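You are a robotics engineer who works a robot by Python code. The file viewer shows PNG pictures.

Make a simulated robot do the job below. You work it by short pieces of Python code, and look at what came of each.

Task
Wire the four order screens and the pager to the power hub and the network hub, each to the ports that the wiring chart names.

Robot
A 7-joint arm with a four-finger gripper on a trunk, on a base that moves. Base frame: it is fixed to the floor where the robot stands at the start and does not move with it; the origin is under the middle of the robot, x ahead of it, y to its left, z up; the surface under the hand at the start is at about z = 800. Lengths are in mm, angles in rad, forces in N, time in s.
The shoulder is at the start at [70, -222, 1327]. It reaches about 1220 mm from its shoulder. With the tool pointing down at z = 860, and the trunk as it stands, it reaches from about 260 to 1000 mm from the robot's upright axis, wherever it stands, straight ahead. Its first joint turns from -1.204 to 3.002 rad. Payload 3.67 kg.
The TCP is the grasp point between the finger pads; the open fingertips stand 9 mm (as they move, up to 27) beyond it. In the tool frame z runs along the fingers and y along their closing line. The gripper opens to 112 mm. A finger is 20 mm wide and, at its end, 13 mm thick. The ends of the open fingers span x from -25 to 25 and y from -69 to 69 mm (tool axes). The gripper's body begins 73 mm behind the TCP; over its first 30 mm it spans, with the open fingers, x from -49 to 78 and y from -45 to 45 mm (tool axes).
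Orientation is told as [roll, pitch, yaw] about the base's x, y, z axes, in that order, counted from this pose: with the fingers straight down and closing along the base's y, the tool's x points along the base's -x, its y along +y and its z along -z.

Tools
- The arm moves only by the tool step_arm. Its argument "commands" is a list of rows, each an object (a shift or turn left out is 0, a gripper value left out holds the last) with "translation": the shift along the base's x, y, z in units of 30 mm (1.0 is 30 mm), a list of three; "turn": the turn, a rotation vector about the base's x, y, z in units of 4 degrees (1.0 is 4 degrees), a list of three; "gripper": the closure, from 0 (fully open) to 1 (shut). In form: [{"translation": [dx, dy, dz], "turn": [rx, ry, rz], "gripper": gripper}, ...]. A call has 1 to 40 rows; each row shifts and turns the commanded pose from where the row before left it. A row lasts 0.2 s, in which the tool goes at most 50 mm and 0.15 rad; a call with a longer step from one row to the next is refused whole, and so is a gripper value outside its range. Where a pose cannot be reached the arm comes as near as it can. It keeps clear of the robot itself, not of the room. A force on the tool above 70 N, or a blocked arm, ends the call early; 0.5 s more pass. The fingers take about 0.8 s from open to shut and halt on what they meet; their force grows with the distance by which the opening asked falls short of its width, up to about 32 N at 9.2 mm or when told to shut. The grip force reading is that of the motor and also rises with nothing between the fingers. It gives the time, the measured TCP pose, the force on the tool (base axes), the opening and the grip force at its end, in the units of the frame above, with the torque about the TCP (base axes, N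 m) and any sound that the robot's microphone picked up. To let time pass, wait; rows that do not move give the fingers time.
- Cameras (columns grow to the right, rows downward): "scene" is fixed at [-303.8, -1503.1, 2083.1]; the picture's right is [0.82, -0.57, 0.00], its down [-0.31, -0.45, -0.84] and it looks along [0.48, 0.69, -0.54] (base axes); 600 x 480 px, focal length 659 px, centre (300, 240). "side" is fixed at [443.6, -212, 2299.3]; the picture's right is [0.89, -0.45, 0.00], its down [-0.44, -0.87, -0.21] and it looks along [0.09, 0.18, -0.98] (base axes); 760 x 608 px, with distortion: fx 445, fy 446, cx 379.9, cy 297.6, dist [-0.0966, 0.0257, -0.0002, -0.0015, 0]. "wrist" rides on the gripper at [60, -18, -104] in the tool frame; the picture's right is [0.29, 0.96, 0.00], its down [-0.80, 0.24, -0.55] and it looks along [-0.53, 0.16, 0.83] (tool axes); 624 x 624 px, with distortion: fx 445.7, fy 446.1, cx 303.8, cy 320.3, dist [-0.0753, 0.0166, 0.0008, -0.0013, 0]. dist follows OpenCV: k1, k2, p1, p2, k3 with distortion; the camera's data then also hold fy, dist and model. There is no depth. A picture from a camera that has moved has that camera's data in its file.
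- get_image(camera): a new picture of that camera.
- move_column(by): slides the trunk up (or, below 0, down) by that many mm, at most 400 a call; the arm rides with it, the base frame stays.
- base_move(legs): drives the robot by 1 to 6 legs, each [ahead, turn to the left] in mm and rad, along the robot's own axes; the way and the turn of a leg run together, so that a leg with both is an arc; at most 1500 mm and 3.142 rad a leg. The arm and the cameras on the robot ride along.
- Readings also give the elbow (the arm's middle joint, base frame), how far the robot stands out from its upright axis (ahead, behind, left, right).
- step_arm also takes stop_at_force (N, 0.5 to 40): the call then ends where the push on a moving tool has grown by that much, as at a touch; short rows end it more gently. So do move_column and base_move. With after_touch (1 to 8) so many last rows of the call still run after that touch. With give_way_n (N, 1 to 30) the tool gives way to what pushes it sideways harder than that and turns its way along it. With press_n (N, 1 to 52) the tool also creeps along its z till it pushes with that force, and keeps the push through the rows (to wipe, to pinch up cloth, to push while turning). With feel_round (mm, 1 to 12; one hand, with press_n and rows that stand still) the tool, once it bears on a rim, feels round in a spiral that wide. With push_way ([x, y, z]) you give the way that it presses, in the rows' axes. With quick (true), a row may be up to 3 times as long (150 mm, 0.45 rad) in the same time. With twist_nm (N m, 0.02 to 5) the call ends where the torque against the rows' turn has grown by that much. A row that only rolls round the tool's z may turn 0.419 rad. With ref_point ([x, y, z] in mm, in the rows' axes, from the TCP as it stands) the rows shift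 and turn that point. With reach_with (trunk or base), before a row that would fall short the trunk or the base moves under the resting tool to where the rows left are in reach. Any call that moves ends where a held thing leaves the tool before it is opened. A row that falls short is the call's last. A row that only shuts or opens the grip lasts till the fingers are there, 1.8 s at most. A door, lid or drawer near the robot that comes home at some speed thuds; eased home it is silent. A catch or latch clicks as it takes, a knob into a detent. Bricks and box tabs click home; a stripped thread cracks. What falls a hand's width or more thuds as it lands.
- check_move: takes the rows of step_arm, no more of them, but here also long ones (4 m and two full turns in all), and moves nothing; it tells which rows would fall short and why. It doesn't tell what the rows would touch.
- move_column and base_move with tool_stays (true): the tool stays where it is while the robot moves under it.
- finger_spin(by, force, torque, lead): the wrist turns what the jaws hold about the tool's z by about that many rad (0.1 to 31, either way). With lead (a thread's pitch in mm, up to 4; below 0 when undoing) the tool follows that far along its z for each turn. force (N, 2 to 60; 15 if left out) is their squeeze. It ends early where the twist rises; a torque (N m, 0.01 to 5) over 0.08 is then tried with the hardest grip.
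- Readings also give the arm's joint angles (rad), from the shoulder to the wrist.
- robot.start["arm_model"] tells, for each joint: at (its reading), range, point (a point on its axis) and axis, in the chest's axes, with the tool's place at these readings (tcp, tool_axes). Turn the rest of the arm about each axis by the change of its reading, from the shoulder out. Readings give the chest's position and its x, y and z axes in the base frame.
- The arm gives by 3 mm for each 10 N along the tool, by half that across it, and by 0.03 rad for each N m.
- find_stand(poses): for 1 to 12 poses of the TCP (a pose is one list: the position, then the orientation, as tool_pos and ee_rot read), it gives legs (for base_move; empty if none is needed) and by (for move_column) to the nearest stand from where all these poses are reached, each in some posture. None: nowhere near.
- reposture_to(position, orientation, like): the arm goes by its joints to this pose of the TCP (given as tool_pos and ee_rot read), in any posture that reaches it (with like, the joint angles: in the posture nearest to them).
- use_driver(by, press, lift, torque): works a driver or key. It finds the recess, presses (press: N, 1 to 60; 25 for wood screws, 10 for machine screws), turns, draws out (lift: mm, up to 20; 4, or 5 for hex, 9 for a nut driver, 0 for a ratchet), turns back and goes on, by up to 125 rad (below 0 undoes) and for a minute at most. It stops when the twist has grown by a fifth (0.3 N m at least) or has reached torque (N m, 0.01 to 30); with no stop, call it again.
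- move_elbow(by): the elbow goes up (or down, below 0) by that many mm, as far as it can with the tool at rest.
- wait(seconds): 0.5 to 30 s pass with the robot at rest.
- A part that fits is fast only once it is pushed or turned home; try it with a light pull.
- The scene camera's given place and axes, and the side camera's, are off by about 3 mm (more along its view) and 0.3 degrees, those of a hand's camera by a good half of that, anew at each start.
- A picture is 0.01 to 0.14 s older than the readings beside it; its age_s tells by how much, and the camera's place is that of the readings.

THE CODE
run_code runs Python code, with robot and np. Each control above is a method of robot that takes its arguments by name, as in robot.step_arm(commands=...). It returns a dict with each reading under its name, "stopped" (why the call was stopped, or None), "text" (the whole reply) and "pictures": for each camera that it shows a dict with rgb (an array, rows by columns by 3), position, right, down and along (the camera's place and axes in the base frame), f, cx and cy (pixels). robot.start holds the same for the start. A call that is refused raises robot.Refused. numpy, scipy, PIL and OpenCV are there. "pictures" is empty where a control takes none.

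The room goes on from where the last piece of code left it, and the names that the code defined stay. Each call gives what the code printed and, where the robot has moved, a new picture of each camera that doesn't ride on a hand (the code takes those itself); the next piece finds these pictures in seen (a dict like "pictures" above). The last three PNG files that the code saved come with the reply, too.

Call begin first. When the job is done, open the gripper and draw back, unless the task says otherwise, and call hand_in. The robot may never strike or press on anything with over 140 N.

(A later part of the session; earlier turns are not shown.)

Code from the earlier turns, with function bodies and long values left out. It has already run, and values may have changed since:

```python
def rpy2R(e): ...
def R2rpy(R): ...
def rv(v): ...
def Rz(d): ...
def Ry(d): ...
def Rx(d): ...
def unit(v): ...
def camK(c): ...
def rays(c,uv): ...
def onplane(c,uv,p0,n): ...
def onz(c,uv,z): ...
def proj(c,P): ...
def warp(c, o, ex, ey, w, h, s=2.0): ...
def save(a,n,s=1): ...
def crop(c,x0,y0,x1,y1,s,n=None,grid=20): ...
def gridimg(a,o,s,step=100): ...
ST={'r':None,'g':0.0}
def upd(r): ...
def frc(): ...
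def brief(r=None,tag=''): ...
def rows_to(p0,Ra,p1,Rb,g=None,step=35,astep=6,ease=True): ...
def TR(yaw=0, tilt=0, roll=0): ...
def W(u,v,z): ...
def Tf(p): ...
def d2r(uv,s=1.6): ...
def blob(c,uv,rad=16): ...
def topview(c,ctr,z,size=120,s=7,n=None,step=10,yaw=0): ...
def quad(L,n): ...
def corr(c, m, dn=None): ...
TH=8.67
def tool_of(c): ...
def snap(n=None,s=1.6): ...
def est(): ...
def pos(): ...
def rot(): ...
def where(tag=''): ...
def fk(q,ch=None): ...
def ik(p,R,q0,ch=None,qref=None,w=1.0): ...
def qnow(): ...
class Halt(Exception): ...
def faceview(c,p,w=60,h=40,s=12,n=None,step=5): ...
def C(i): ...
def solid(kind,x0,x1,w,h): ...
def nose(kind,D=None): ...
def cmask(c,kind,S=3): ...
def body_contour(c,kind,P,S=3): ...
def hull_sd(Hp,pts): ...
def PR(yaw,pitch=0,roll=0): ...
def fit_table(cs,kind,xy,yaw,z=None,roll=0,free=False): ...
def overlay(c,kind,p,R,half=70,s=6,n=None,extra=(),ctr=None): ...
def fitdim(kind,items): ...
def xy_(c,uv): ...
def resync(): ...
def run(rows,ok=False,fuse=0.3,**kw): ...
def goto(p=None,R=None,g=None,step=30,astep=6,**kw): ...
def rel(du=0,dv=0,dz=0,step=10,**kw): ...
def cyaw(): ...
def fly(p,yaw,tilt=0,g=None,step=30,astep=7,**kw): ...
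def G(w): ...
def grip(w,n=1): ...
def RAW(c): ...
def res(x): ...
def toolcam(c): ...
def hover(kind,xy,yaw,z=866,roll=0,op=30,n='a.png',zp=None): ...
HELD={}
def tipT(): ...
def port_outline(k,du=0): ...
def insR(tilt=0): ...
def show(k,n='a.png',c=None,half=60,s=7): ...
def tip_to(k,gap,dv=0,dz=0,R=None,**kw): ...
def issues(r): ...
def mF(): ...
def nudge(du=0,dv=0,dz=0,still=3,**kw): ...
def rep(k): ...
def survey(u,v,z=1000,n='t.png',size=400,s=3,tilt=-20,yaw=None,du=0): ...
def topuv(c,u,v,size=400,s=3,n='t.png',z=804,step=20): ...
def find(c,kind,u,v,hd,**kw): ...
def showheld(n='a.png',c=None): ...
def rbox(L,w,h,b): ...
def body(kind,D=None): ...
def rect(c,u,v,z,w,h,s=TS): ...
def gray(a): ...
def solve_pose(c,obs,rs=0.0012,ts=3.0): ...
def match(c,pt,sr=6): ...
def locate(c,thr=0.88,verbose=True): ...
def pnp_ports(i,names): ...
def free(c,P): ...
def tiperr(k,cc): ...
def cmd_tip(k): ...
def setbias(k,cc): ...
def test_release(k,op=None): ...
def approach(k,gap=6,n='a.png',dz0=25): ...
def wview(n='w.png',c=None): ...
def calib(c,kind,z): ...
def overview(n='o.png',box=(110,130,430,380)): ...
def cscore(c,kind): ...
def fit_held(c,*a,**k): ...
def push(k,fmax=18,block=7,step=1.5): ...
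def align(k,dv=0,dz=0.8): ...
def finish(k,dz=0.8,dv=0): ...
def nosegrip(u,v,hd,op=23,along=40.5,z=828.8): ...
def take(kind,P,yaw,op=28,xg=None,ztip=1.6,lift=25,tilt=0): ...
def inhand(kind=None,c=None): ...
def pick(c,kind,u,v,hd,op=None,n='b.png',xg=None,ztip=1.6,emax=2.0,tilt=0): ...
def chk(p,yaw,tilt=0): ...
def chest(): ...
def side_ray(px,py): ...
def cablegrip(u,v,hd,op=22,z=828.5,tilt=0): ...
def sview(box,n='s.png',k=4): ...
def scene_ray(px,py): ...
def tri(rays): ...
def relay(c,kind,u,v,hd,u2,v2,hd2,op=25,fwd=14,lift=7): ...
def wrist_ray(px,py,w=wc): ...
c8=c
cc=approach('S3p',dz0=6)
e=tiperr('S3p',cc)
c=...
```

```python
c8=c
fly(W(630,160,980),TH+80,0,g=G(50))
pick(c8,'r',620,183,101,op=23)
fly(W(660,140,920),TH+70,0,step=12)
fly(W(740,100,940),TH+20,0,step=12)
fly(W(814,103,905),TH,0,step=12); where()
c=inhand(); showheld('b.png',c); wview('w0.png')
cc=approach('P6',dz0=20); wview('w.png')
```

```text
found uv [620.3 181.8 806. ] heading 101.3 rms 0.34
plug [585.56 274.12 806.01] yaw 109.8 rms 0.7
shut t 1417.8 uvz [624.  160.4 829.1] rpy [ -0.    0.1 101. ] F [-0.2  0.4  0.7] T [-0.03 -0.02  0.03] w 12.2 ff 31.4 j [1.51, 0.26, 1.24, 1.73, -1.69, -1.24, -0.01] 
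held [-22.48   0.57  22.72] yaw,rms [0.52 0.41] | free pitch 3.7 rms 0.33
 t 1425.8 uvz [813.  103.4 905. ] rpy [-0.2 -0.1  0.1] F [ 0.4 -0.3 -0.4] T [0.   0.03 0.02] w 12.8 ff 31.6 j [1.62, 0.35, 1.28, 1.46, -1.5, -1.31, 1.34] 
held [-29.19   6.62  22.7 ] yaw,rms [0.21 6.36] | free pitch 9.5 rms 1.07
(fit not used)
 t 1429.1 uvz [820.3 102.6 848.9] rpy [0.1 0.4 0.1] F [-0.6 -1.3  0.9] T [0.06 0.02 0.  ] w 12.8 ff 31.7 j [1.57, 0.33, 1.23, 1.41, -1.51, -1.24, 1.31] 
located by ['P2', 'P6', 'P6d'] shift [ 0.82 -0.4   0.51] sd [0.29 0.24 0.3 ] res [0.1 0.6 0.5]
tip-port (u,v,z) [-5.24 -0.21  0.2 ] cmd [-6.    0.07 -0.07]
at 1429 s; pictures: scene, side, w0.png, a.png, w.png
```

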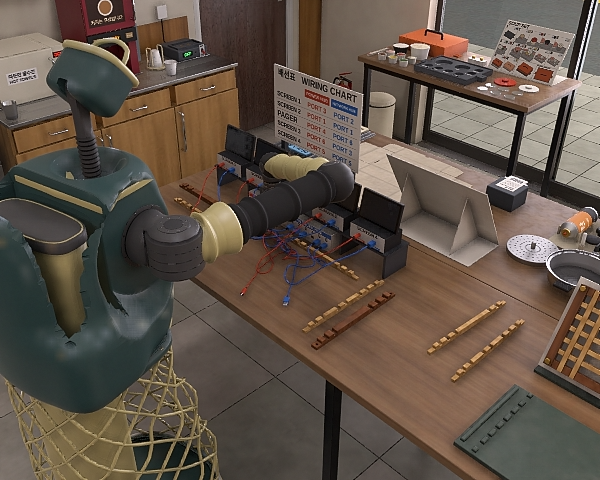

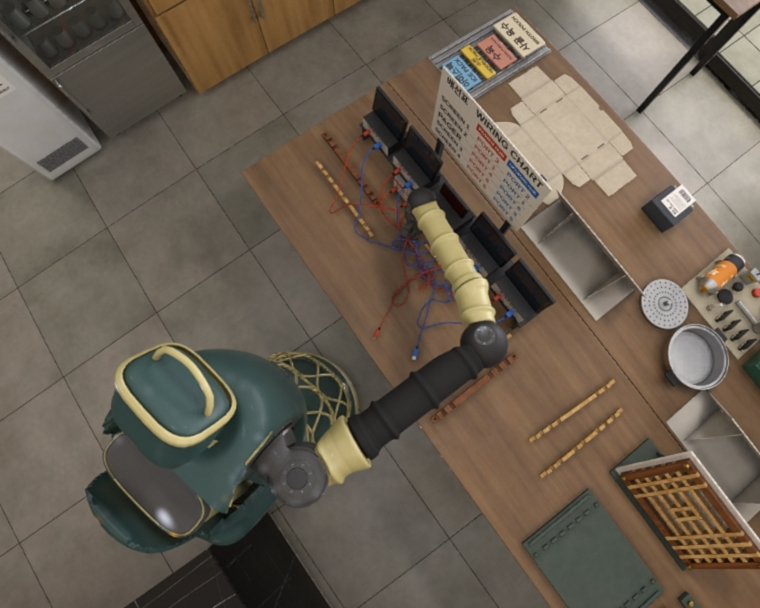

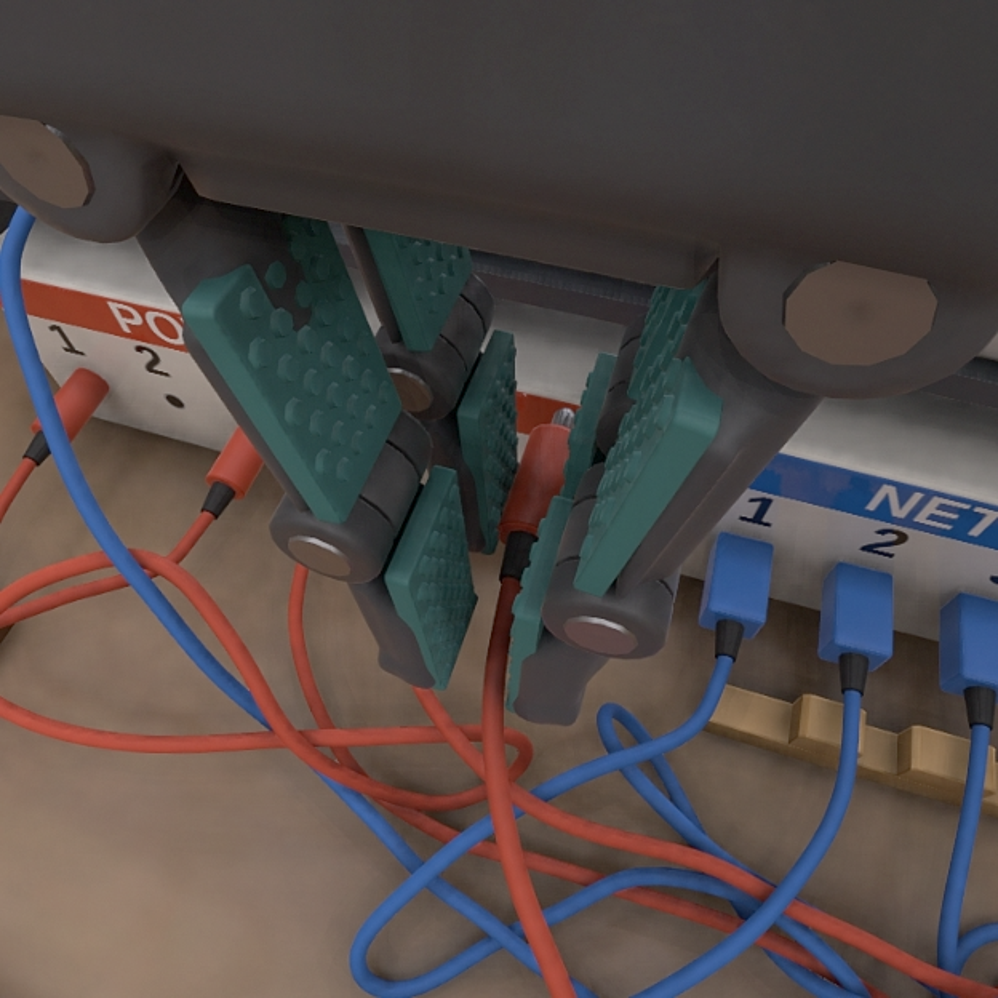

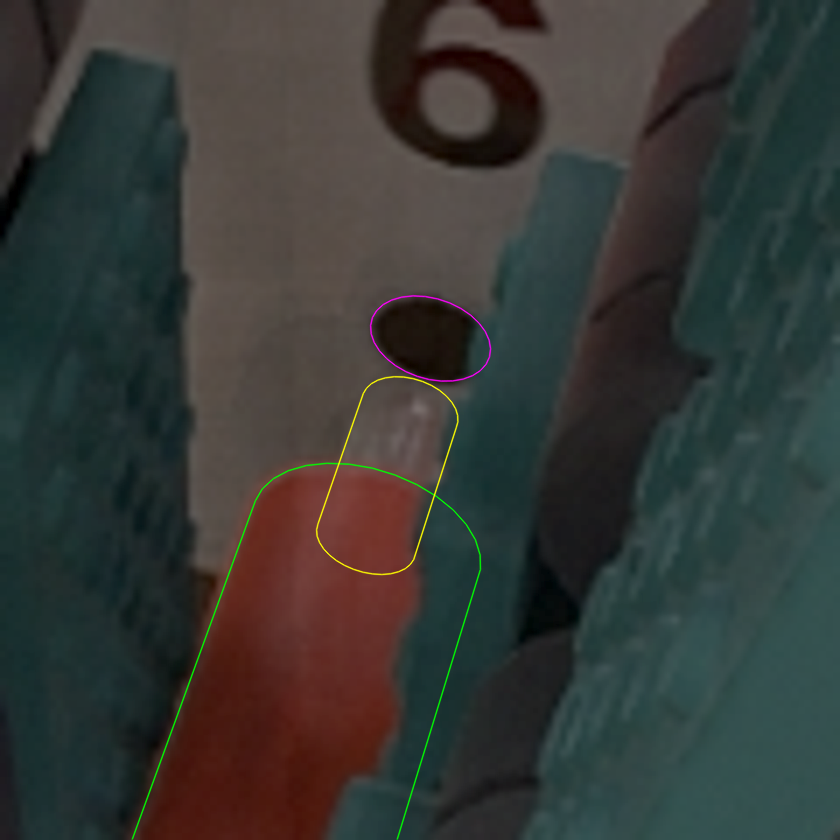

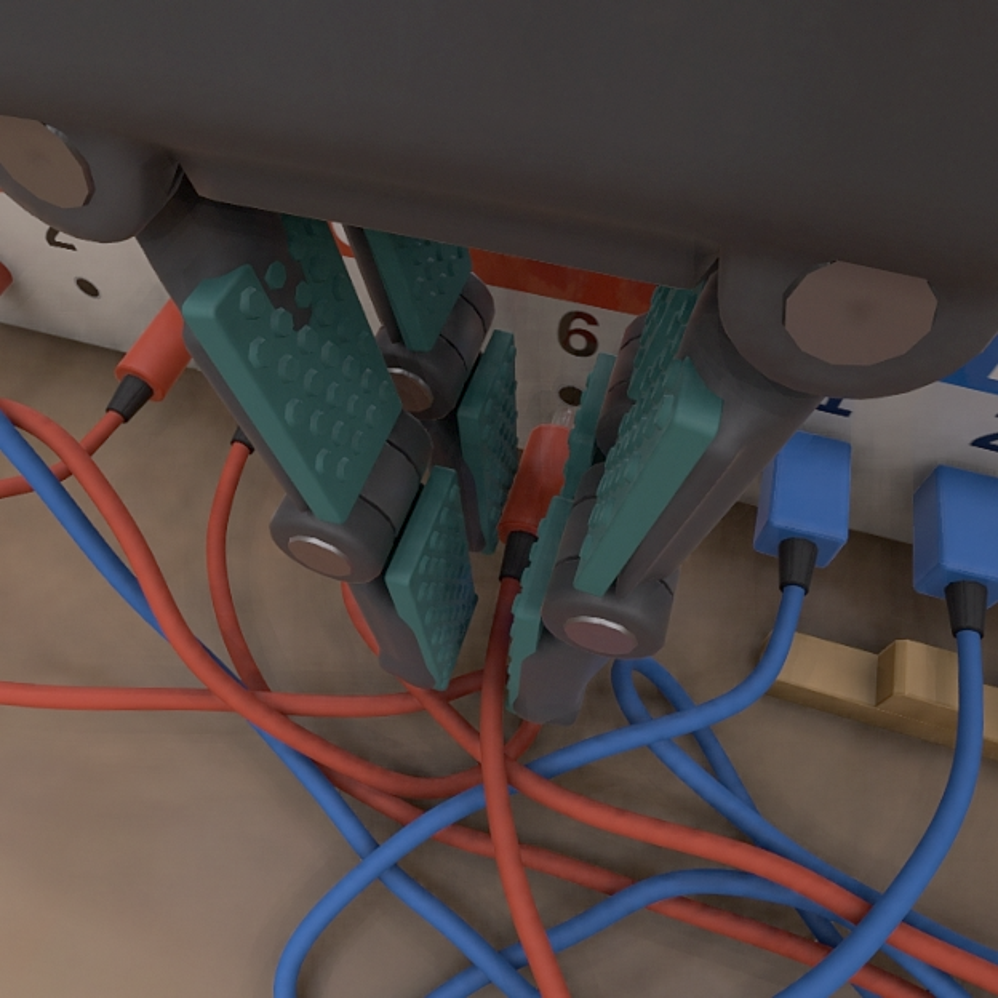

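```python
finish('P6',dz=0.9)
fly(W(790,100,980),TH,0,g=G(50))
c=survey(640,-90,1100,size=560,s=1.9); wview('w.png'); where()
```

```text
>> ['heard: snap']
  (off by [-8.64  0.03  0.33] [-0.21  0.59 -0.04] )
-1.2:(-0 0 0) -0.2:(-2 -1 2) 0.8:(-3 -2 1) 1.9:(-4 -2 1) 2.8:(-6 -2 1) 3.7:(-7 -2 0) 3.8:(-11 -2 1) 6.4:(-8 -1 1) 7.9:(-8 -1 1)* 8.9:(-9 1 -1) 9.1:(-13 -1 -1) 8.9:(-17 -2 2) 8.0:(-23 -2 1)
pull test F [ 3.1  1.7 -0.2] tip [8.6 0.  0.9]
released t 1444.6 uvz [819.2 102.5 880.5] rpy [ 0.1 -0.2 -0.2] F [ 0.2 -0.5 -0.1] T [-0.02  0.    0.  ] w 19.3 ff 0.2 j [1.63, 0.34, 1.21, 1.44, -1.47, -1.24, 1.33] 
 t 1448.9 uvz [ 640.8  -91.5 1098.9] rpy [-0.1 19.7 -0. ] F [-0.1  0.2  0.8] T [-0.   -0.02  0.01] w 111.6 ff 0.1 j [1.86, 0.78, 1.33, 1.98, -1.06, -1.52, 1.38]
at 1449 s; pictures: scene, side, t.png, w.png
```

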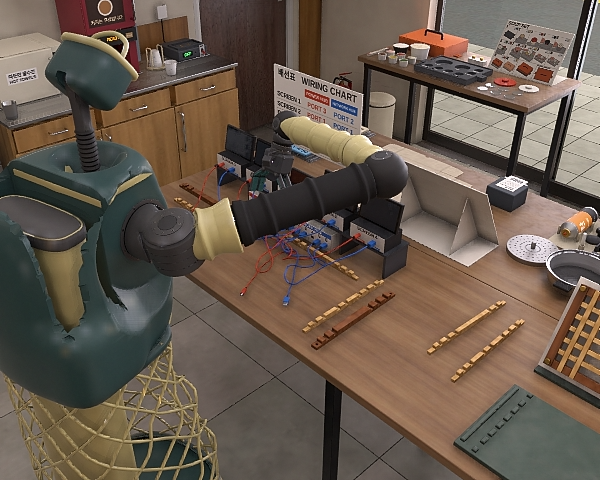

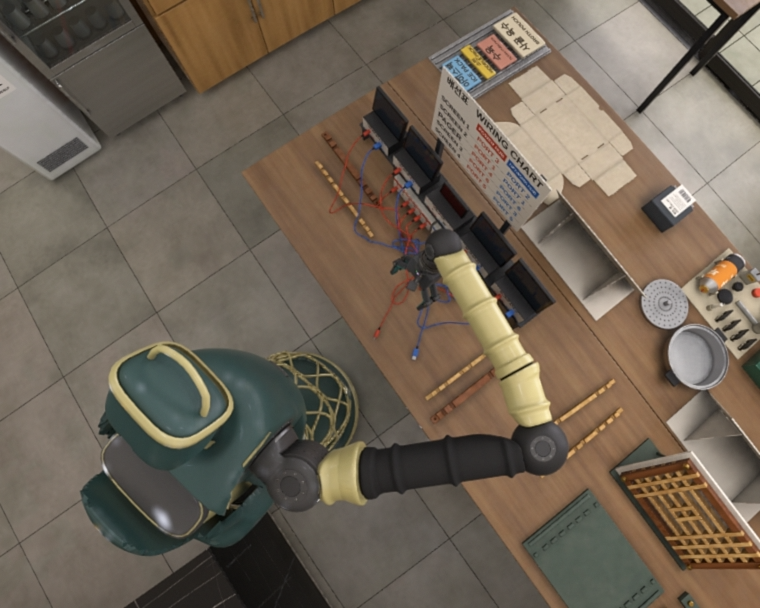

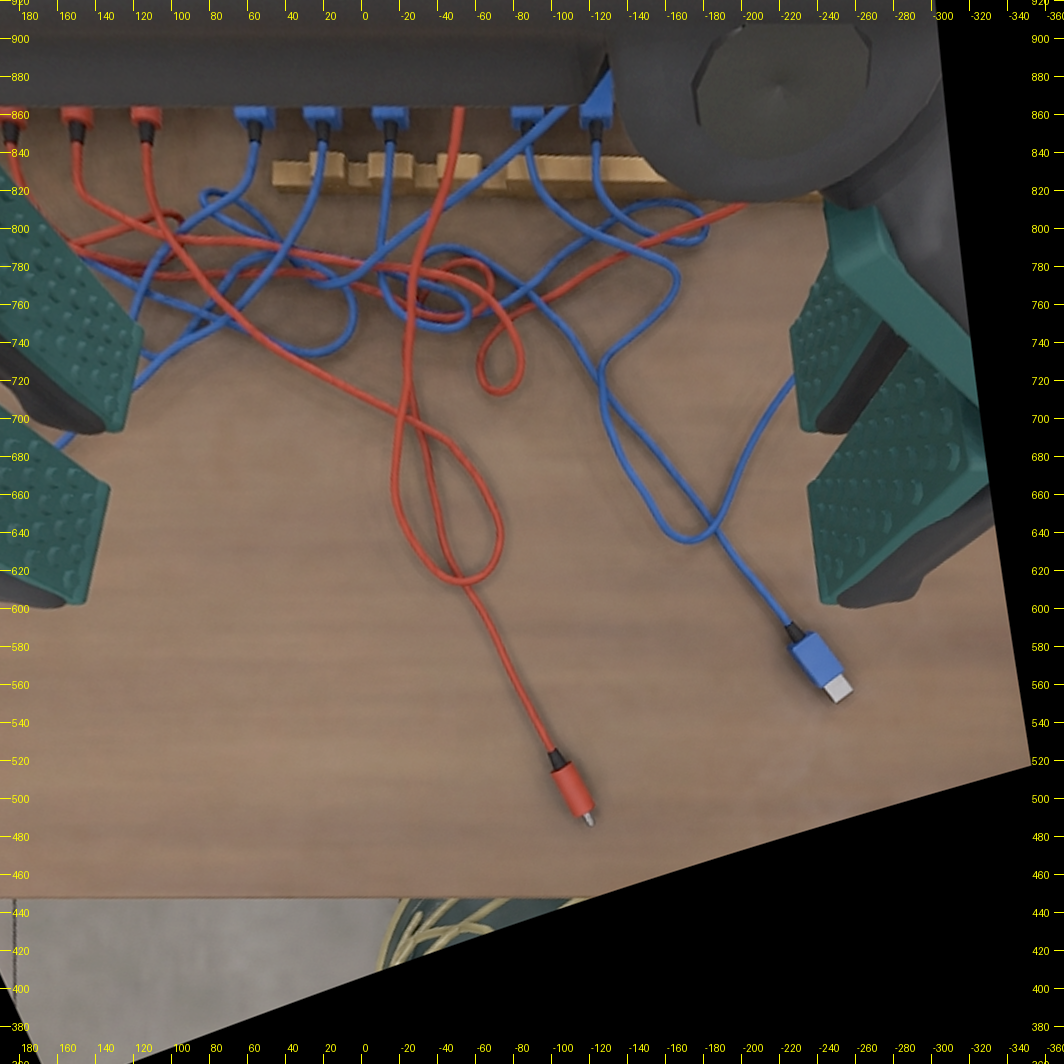

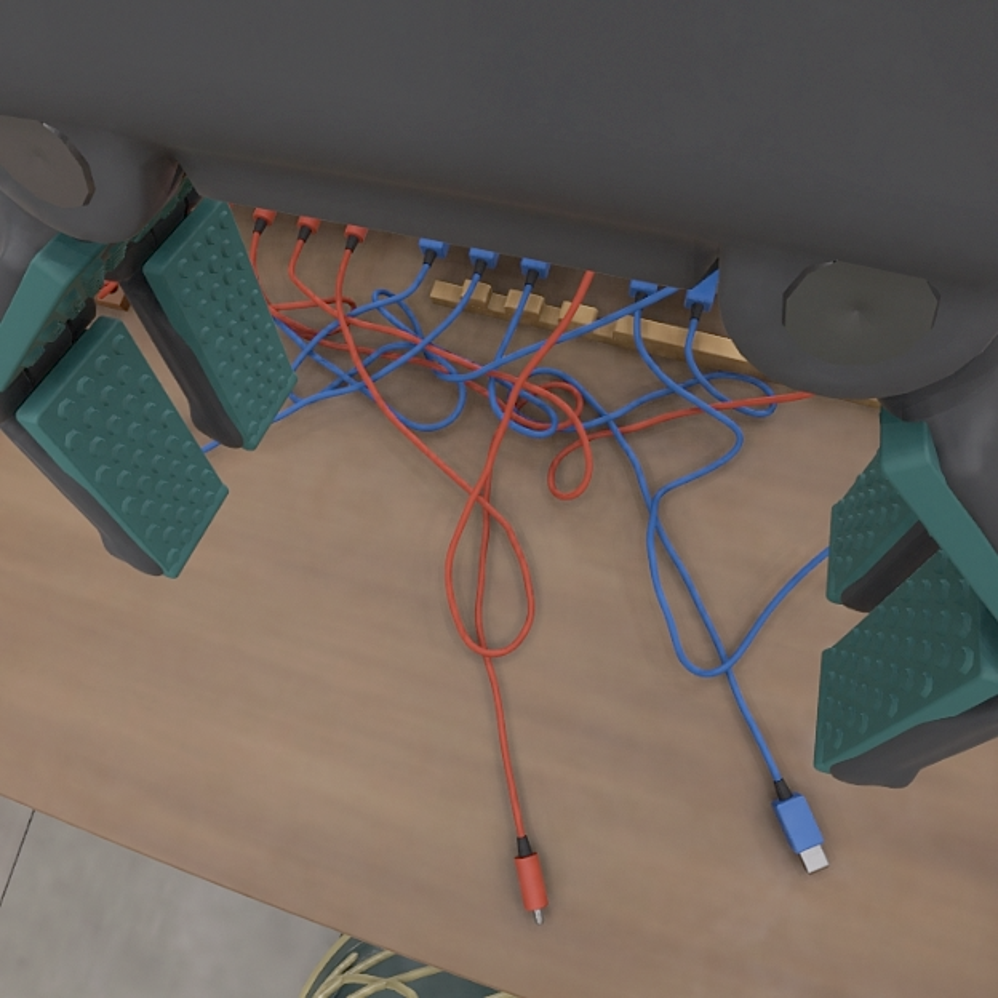

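```python
c9=c
fly(W(600,-220,1000),TH+140,0,g=G(50))
pick(c9,'b',573,-240,217,op=26); where()
fly(W(610,-140,890),TH+180,0,step=12)
fly(W(660,-80,980),TH+110,0,step=12)
overview('o.png',(230,180,410,340))
fly(W(735,-10,1000),TH+30,0,step=12,stop_at_force=4); where()
fly(W(800,44,975),TH,0,step=10,stop_at_force=4); where()
c=inhand(); showheld('b.png',c); wview('w.png')
```

```text
found uv [ 573.6 -238.4  805.5] heading 217.2 rms 0.3
plug [ 602.55 -149.25  805.5 ] yaw 225.8 rms 0.59
shut t 1461.8 uvz [ 590.7 -224.6  828.9] rpy [   0.     0.3 -142.8] F [-0.   1.7  0.1] T [-0.    0.04  0.  ] w 16.5 ff 31.2 j [1.64, 1.03, 1.03, 2.28, -1.88, -1.18, -2.24] 
held [-22.43   3.48  23.5 ] yaw,rms [7.68 1.03] | free pitch 0.2 rms 1.03
(fit not used)
 t 1463.1 uvz [ 590.  -225.3  854.4] rpy [   0.2    0.4 -142.9] F [1.3 0.3 0.1] T [ 0.03 -0.02  0.02] w 16.5 ff 31.6 j [1.67, 1.05, 1.05, 2.3, -1.84, -1.22, -2.26] 
 t 1473.1 uvz [ 734.1  -11.  1000.3] rpy [-0.1 -0.  30.3] F [ 0.4  0.4 -0.8] T [ 0.   -0.05  0.03] w 15.9 ff 31.6 j [1.76, 0.61, 1.3, 1.85, -1.46, -1.37, 0.92] 
 t 1477.2 uvz [801.3  44.3 974.1] rpy [-0.2  0.1  0.1] F [-0.6 -0.3 -0.5] T [0.03 0.02 0.03] w 15.9 ff 32.4 j [1.72, 0.48, 1.28, 1.61, -1.44, -1.35, 1.34] 
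held [-22.2    1.46  23.48] yaw,rms [-3.21  1.29] | free pitch 1.3 rms 1.11
(fit not used)
at 1477 s; pictures: scene, side, o.png, b.png, w.png
```

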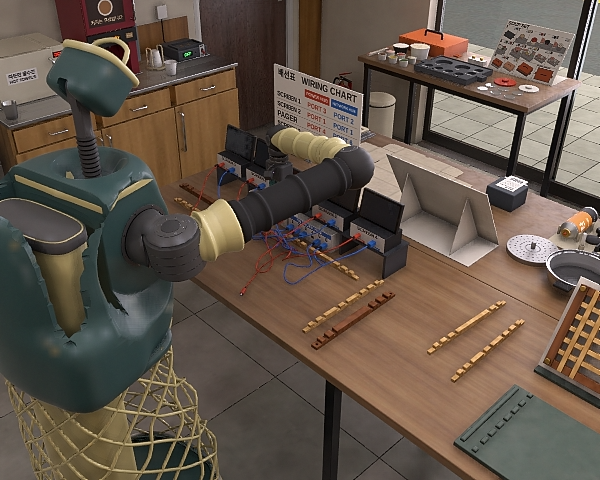

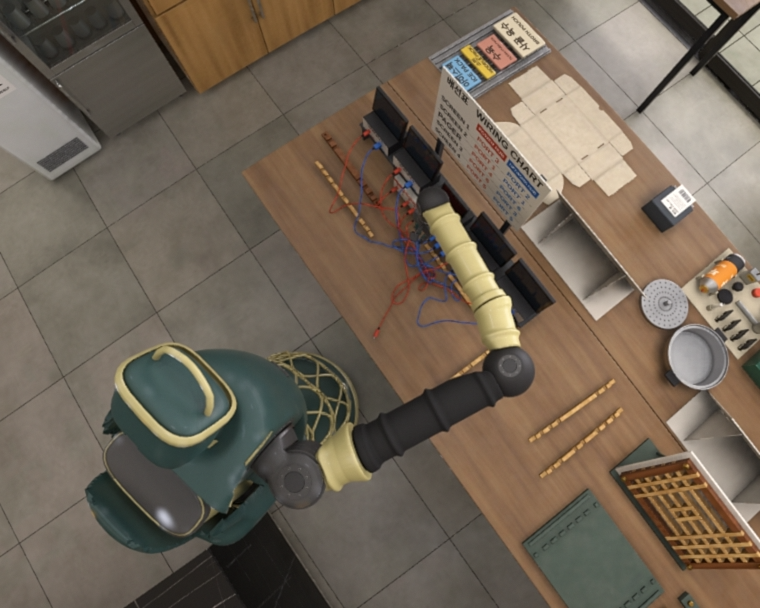

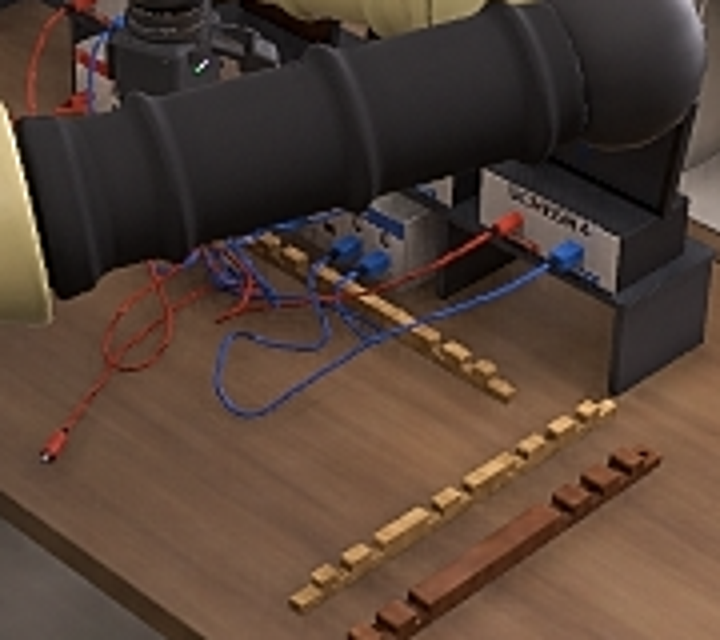

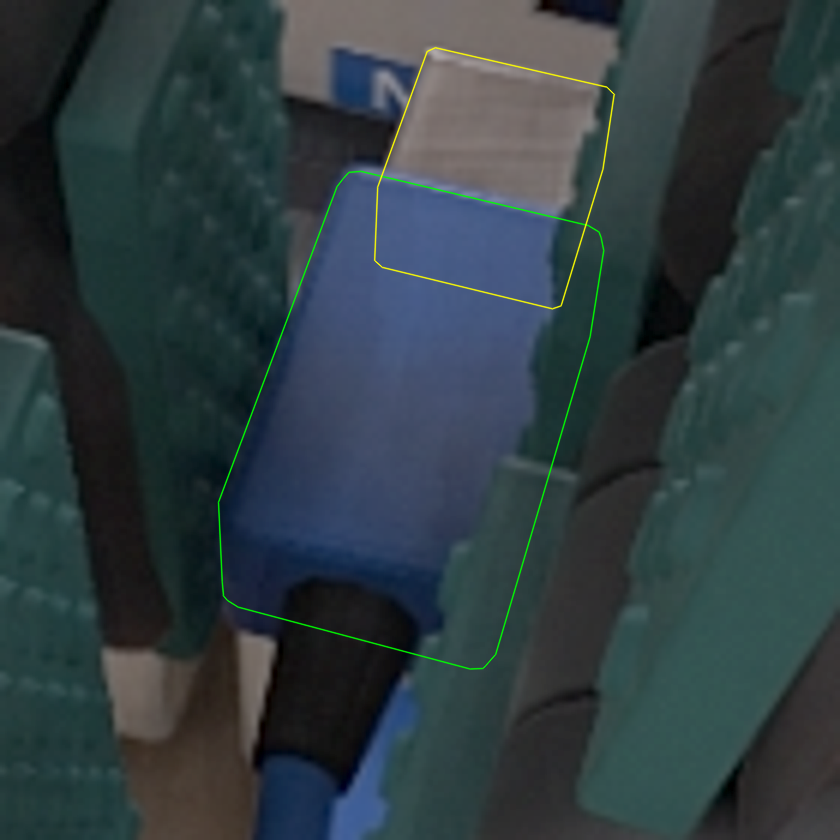

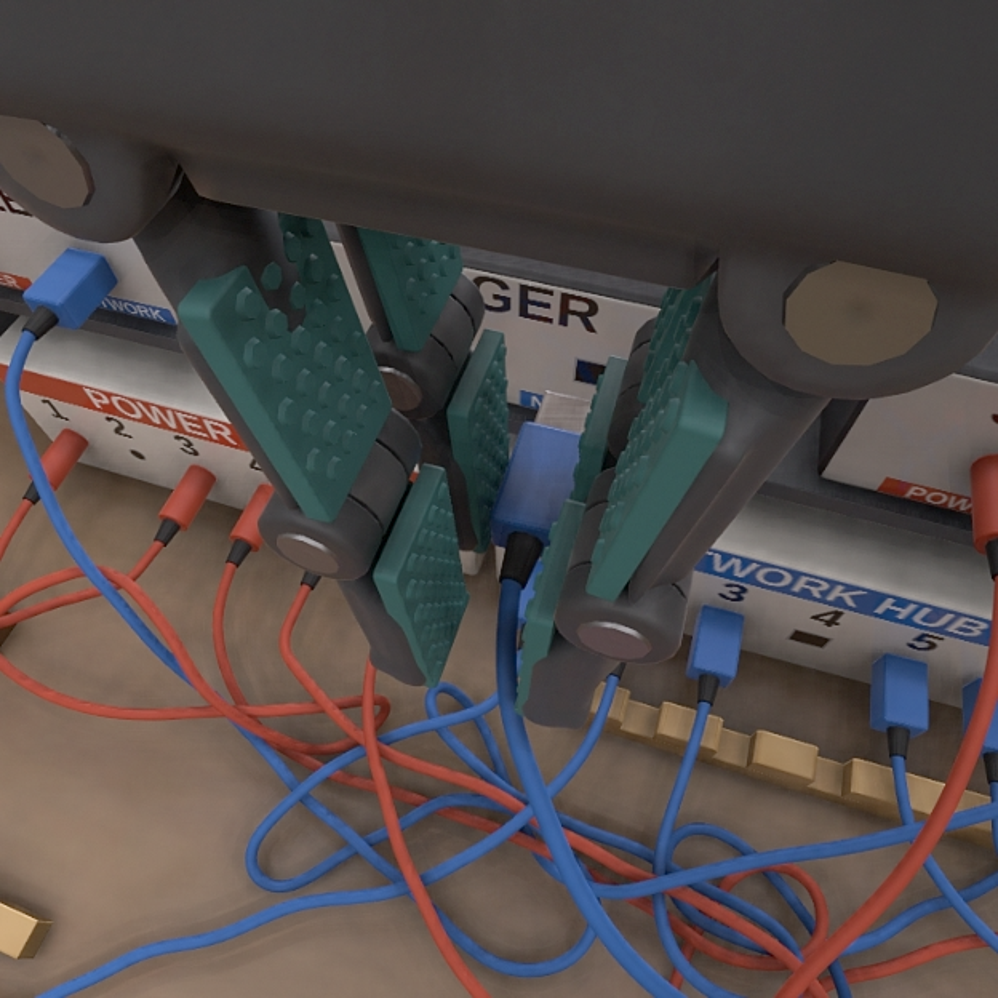

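```python
HELD['p'][1]=0.55; HELD['p'][0]=-22.2
cc=approach('PGn',dz0=6)
```

```text
t 1480.1 uvz [838.3  42.7 942.3] rpy [ 0.  -0.2 -0.2] F [ 0.2  0.5 -0.6] T [-0.02 -0.02 -0.01] w 15.9 ff 31.8 j [1.66, 0.45, 1.28, 1.51, -1.48, -1.32, 1.28] 
located by ['P2', 'N2u', 'P3d', 'P3t', 'P3u', 'N3d', 'N3t', 'N3u', 'P4d', 'P4t', 'P4u', 'N4', 'N4d', 'N4t', 'N4u', 'P5t', 'S2nl0', 'PGnt1', 'S3pl3'] shift [0.21 0.97 0.28] sd [0.2  0.18 0.13] res [0.5 0.1 0.1 0.1 0.1 0.  0.1 0.1 0.2 0.2 0.3 0.3 0.1 0.1 0.2 0.2 0.4 0.2 0.9]
tip-port (u,v,z) [-5.53  0.12  0.13] cmd [-5.86 -0.2  -0.05]
at 1480 s; pictures: scene, side, a.png
```

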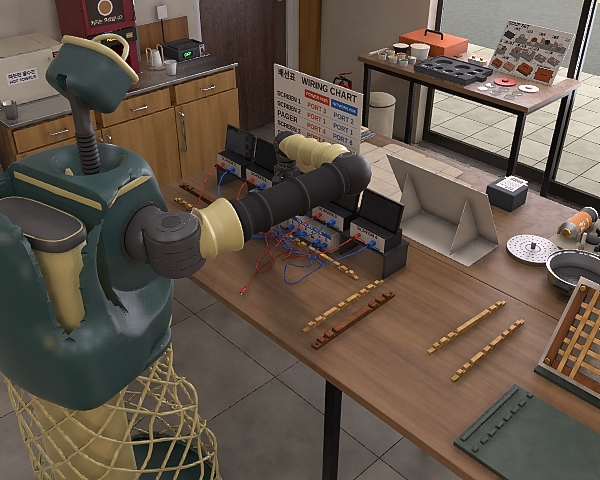

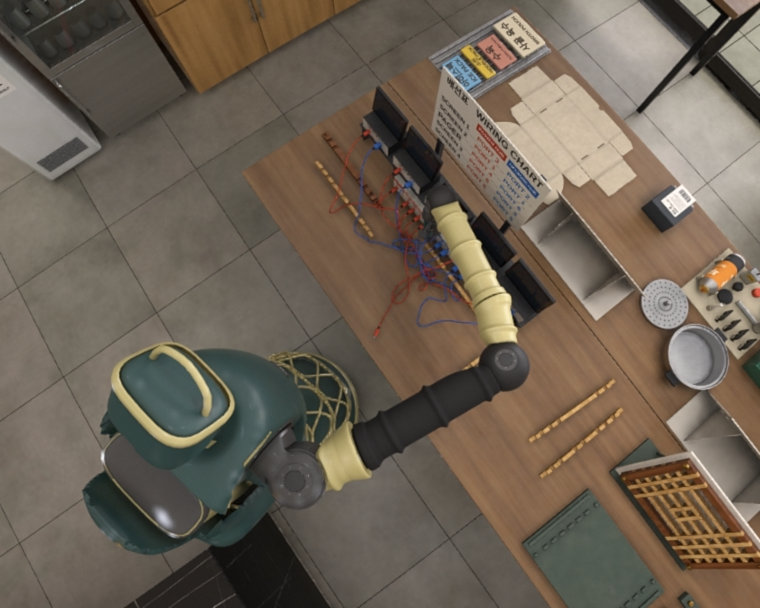

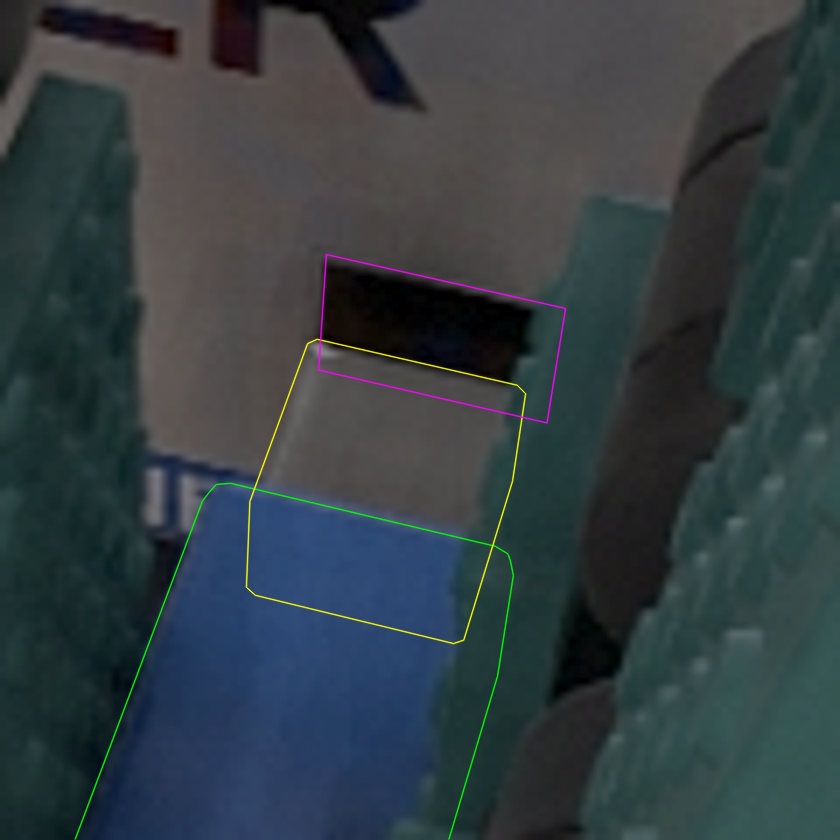

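```python
finish('PGn',dz=0.4)
fly(W(770,40,1020),TH,5,g=G(50))
c=survey(620,-50,1100,size=560,s=1.9); where()
```

```text
>> ['heard: snap']
-0.9:(0 -0 0) -0.0:(-1 -0 -1) 1.0:(-3 1 0) 2.0:(-4 0 -1) 3.7:(-3 1 0) 4.9:(-4 0 -1) 5.3:(-7 -0 -1) 6.0:(-9 -2 -1) 8.0:(-8 -0 -2) 9.4:(-8 0 0)* 10.2:(-10 -1 1) 10.1:(-14 -2 1) 9.9:(-19 -3 1)
pull test F [ 3.   2.5 -2.2] tip [10.7  0.2  0.9]
released t 1496.3 uvz [837.3  44.6 974.4] rpy [ 0.2 -0.2 -0. ] F [-0.  -0.1  0.2] T [-0.02 -0.01 -0.01] w 22.0 ff 0.1 j [1.71, 0.46, 1.28, 1.52, -1.43, -1.35, 1.27] 
 t 1500.1 uvz [ 621.2  -50.7 1098.4] rpy [ 0.2 19.7 -0.2] F [ 0.1 -0.  -0.2] T [ 0.03 -0.   -0.03] w 112.2 ff 0.0 j [1.83, 0.71, 1.37, 1.98, -1.06, -1.5, 1.46]
at 1500 s; pictures: scene, side, t.png
```

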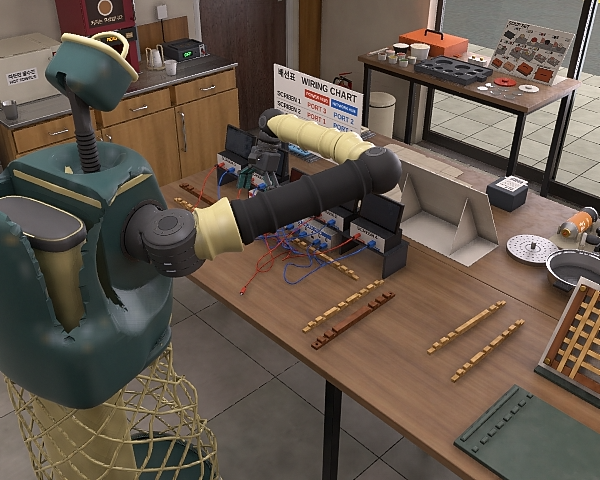

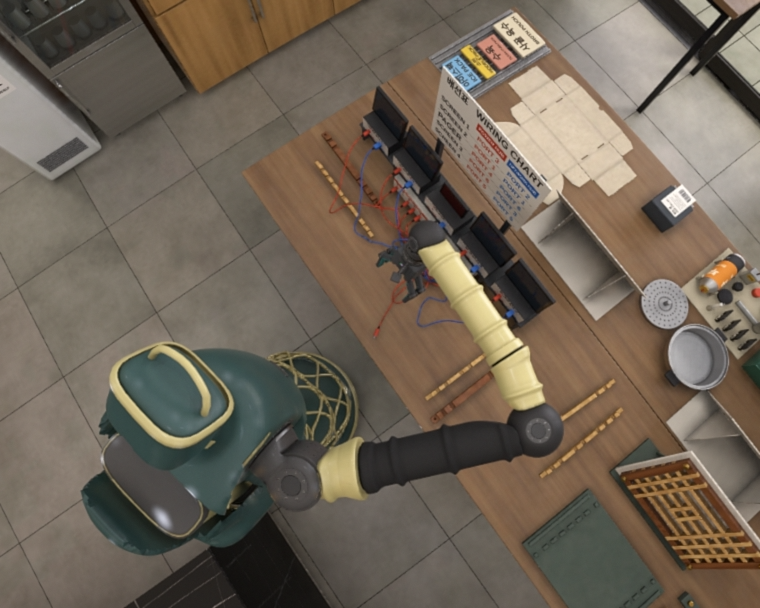

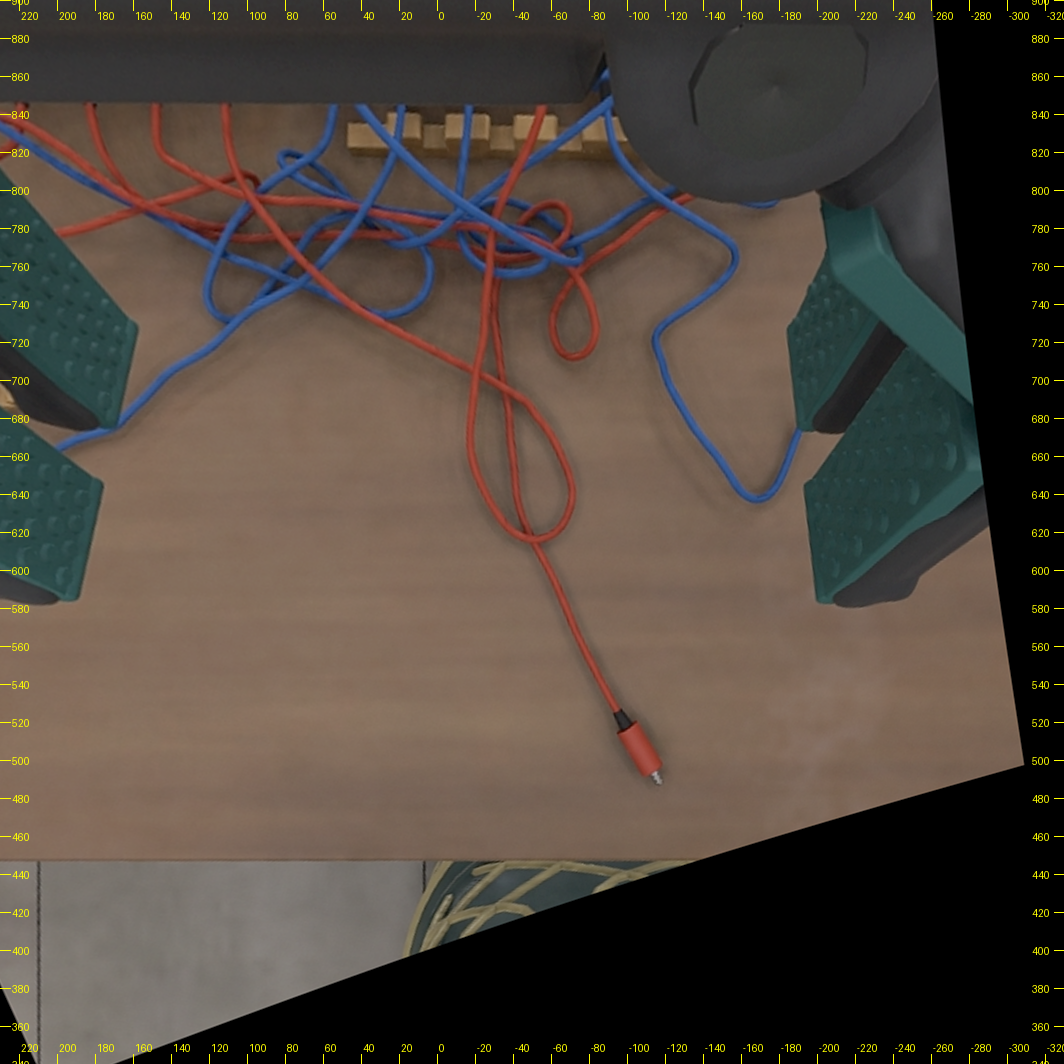

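```python
c9=c
fly(W(560,-80,1000),TH+140,0,g=G(50))
pick(c9,'r',506,-107,207,op=24); where()
fly(W(540,-10,860),TH+175,0,step=12)
fly(W(610,80,880),TH+125,0,step=12)
fly(W(700,110,950),TH+60,0,step=12)
sview((330,190,480,350),'s0.png',k=5)
fly(W(800,108,975),TH,0,step=10,stop_at_force=4); where()
c=inhand(); showheld('b.png',c); wview('w.png')
```

```text
found uv [ 506.6 -106.4  806. ] heading 211.0 rms 0.41
plug [516.26 -29.87 806.  ] yaw 219.6 rms 0.7
shut t 1512.6 uvz [524.1 -96.  826.6] rpy [  -0.1   -0.1 -149.4] F [-0.5  0.4  1.1] T [0.01 0.02 0.02] w 12.8 ff 31.8 j [1.46, 0.75, 1.17, 2.28, -1.95, -1.27, -1.82] 
held [-21.1    0.87  22.62] yaw,rms [-0.23  0.43] | free pitch 1.8 rms 0.41
 t 1514.1 uvz [525.3 -95.8 853.2] rpy [  -0.1   -0.  -149.4] F [ 0.8 -0.2 -0.2] T [ 0.01 -0.02  0.02] w 12.8 ff 31.8 j [1.5, 0.76, 1.19, 2.3, -1.91, -1.29, -1.83] 
 t 1526.5 uvz [800.4 108.1 974.5] rpy [-0.3  0.3 -0.1] F [ 0.7 -0.9  0.7] T [ 0.01  0.06 -0.03] w 12.8 ff 32.0 j [1.45, 0.38, 1.62, 1.5, -1.68, -1.57, 1.36] 
held [-21.31   0.73  22.62] yaw,rms [0.75 0.63] | free pitch 9.9 rms 0.34
at 1527 s; pictures: scene, side, s0.png, b.png, w.png
```

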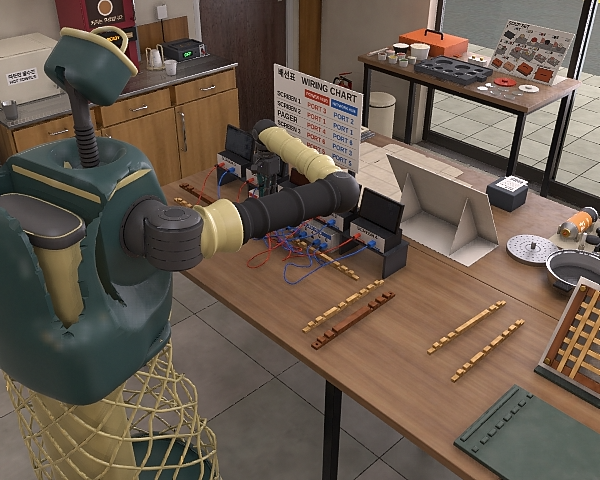

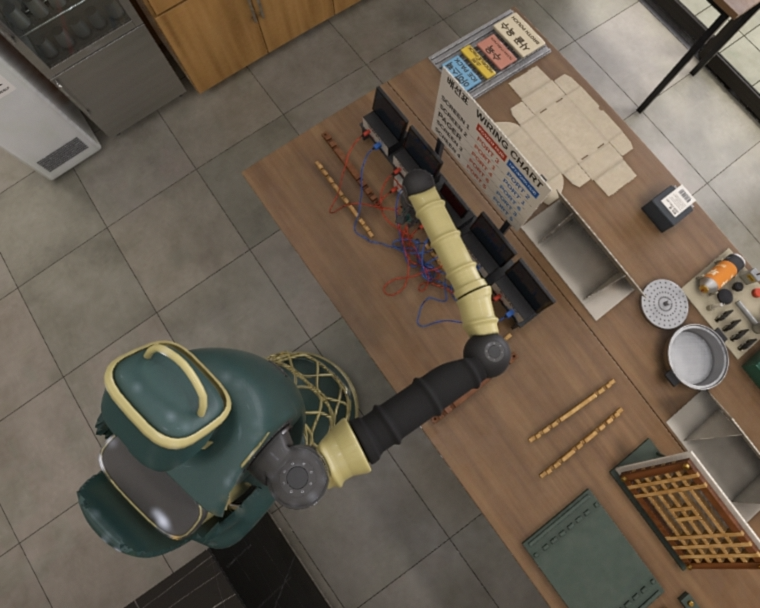

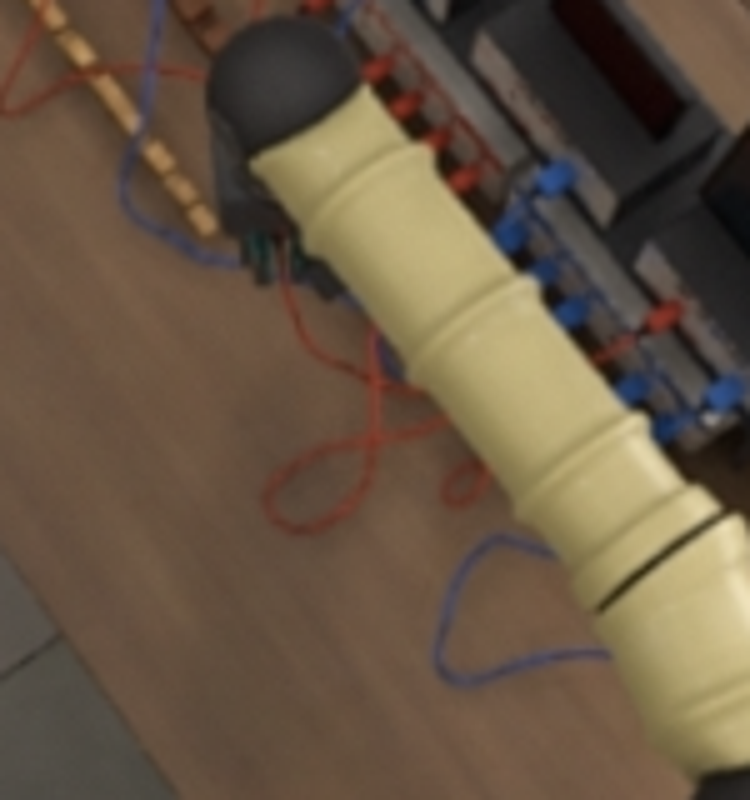

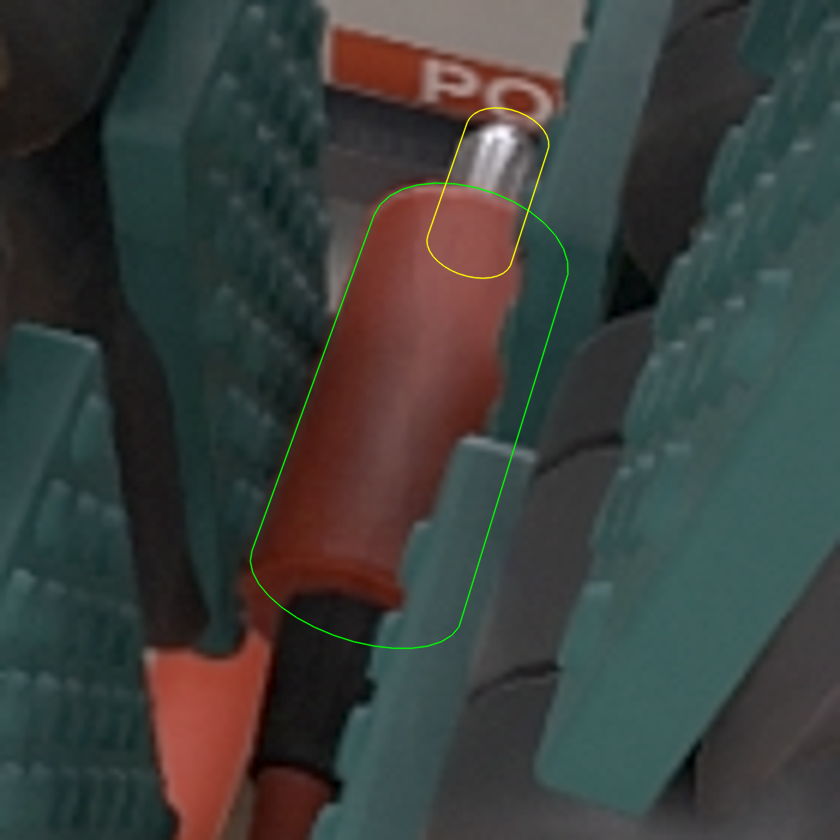

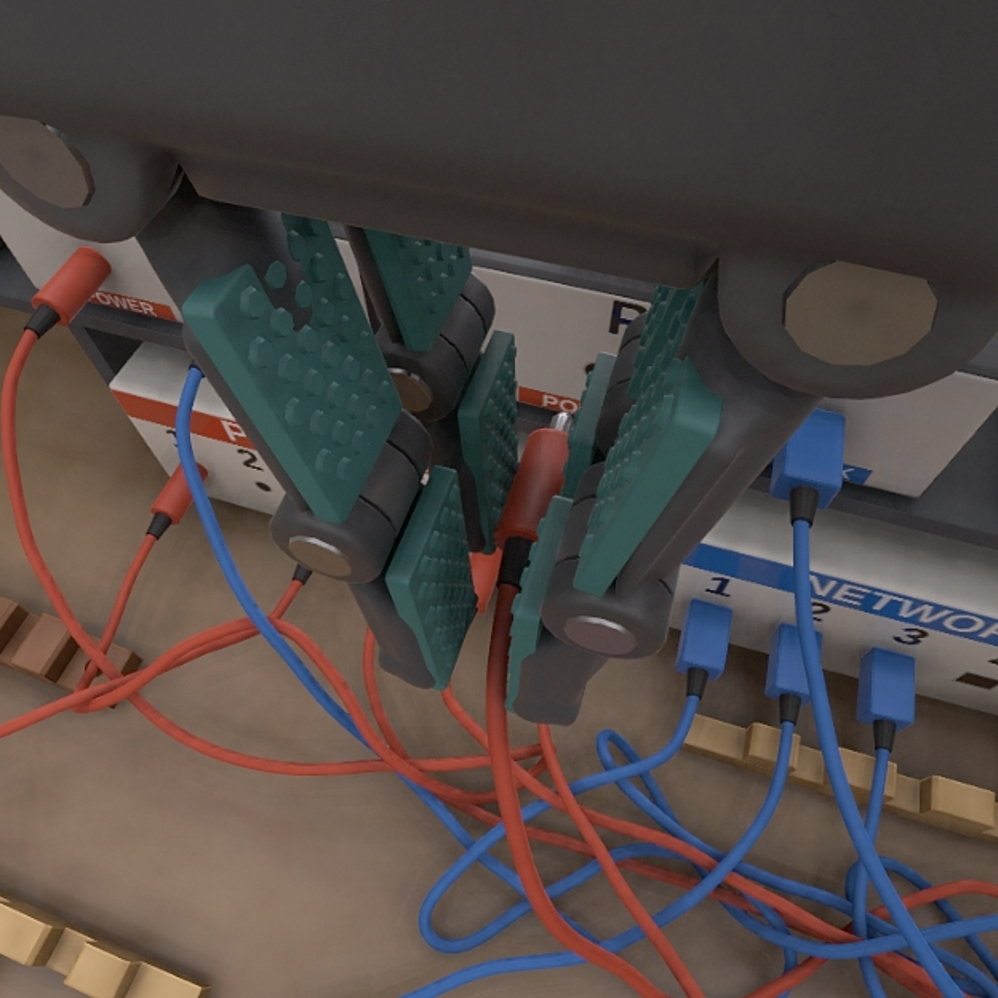

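```python
cc=approach('PGp',dz0=6)
c=inhand(); showheld('b.png',c); print(ST['r']['elbow'])
```

```text
t 1529.5 uvz [842.3 105.5 941.2] rpy [ 0.1 -0.1  0. ] F [ 0.1  0.4 -0.5] T [0.   0.   0.02] w 12.8 ff 31.9 j [1.41, 0.36, 1.61, 1.39, -1.71, -1.53, 1.27] 
located by ['P1d', 'N1d', 'P2', 'P2d', 'P2t', 'P2u', 'N2t', 'N2u', 'P3d', 'P3t', 'S2pl0', 'PGp', 'PGnl0', 'PGnl2'] shift [0.07 0.39 0.48] sd [0.21 0.21 0.15] res [0.3 0.1 0.4 0.1 0.1 0.2 0.1 0.2 0.1 0.1 0.4 0.4 0.5 0.2]
tip-port (u,v,z) [-4.87 -1.55 -0.09] cmd [-5.69 -0.53 -0.23]
held [-21.22   1.75  22.62] yaw,rms [3.62 0.62] | free pitch 2.6 rms 0.61
(fit not used)
[714.3, -237.7, 1186.4]
at 1530 s; pictures: scene, side, a.png, b.png
```

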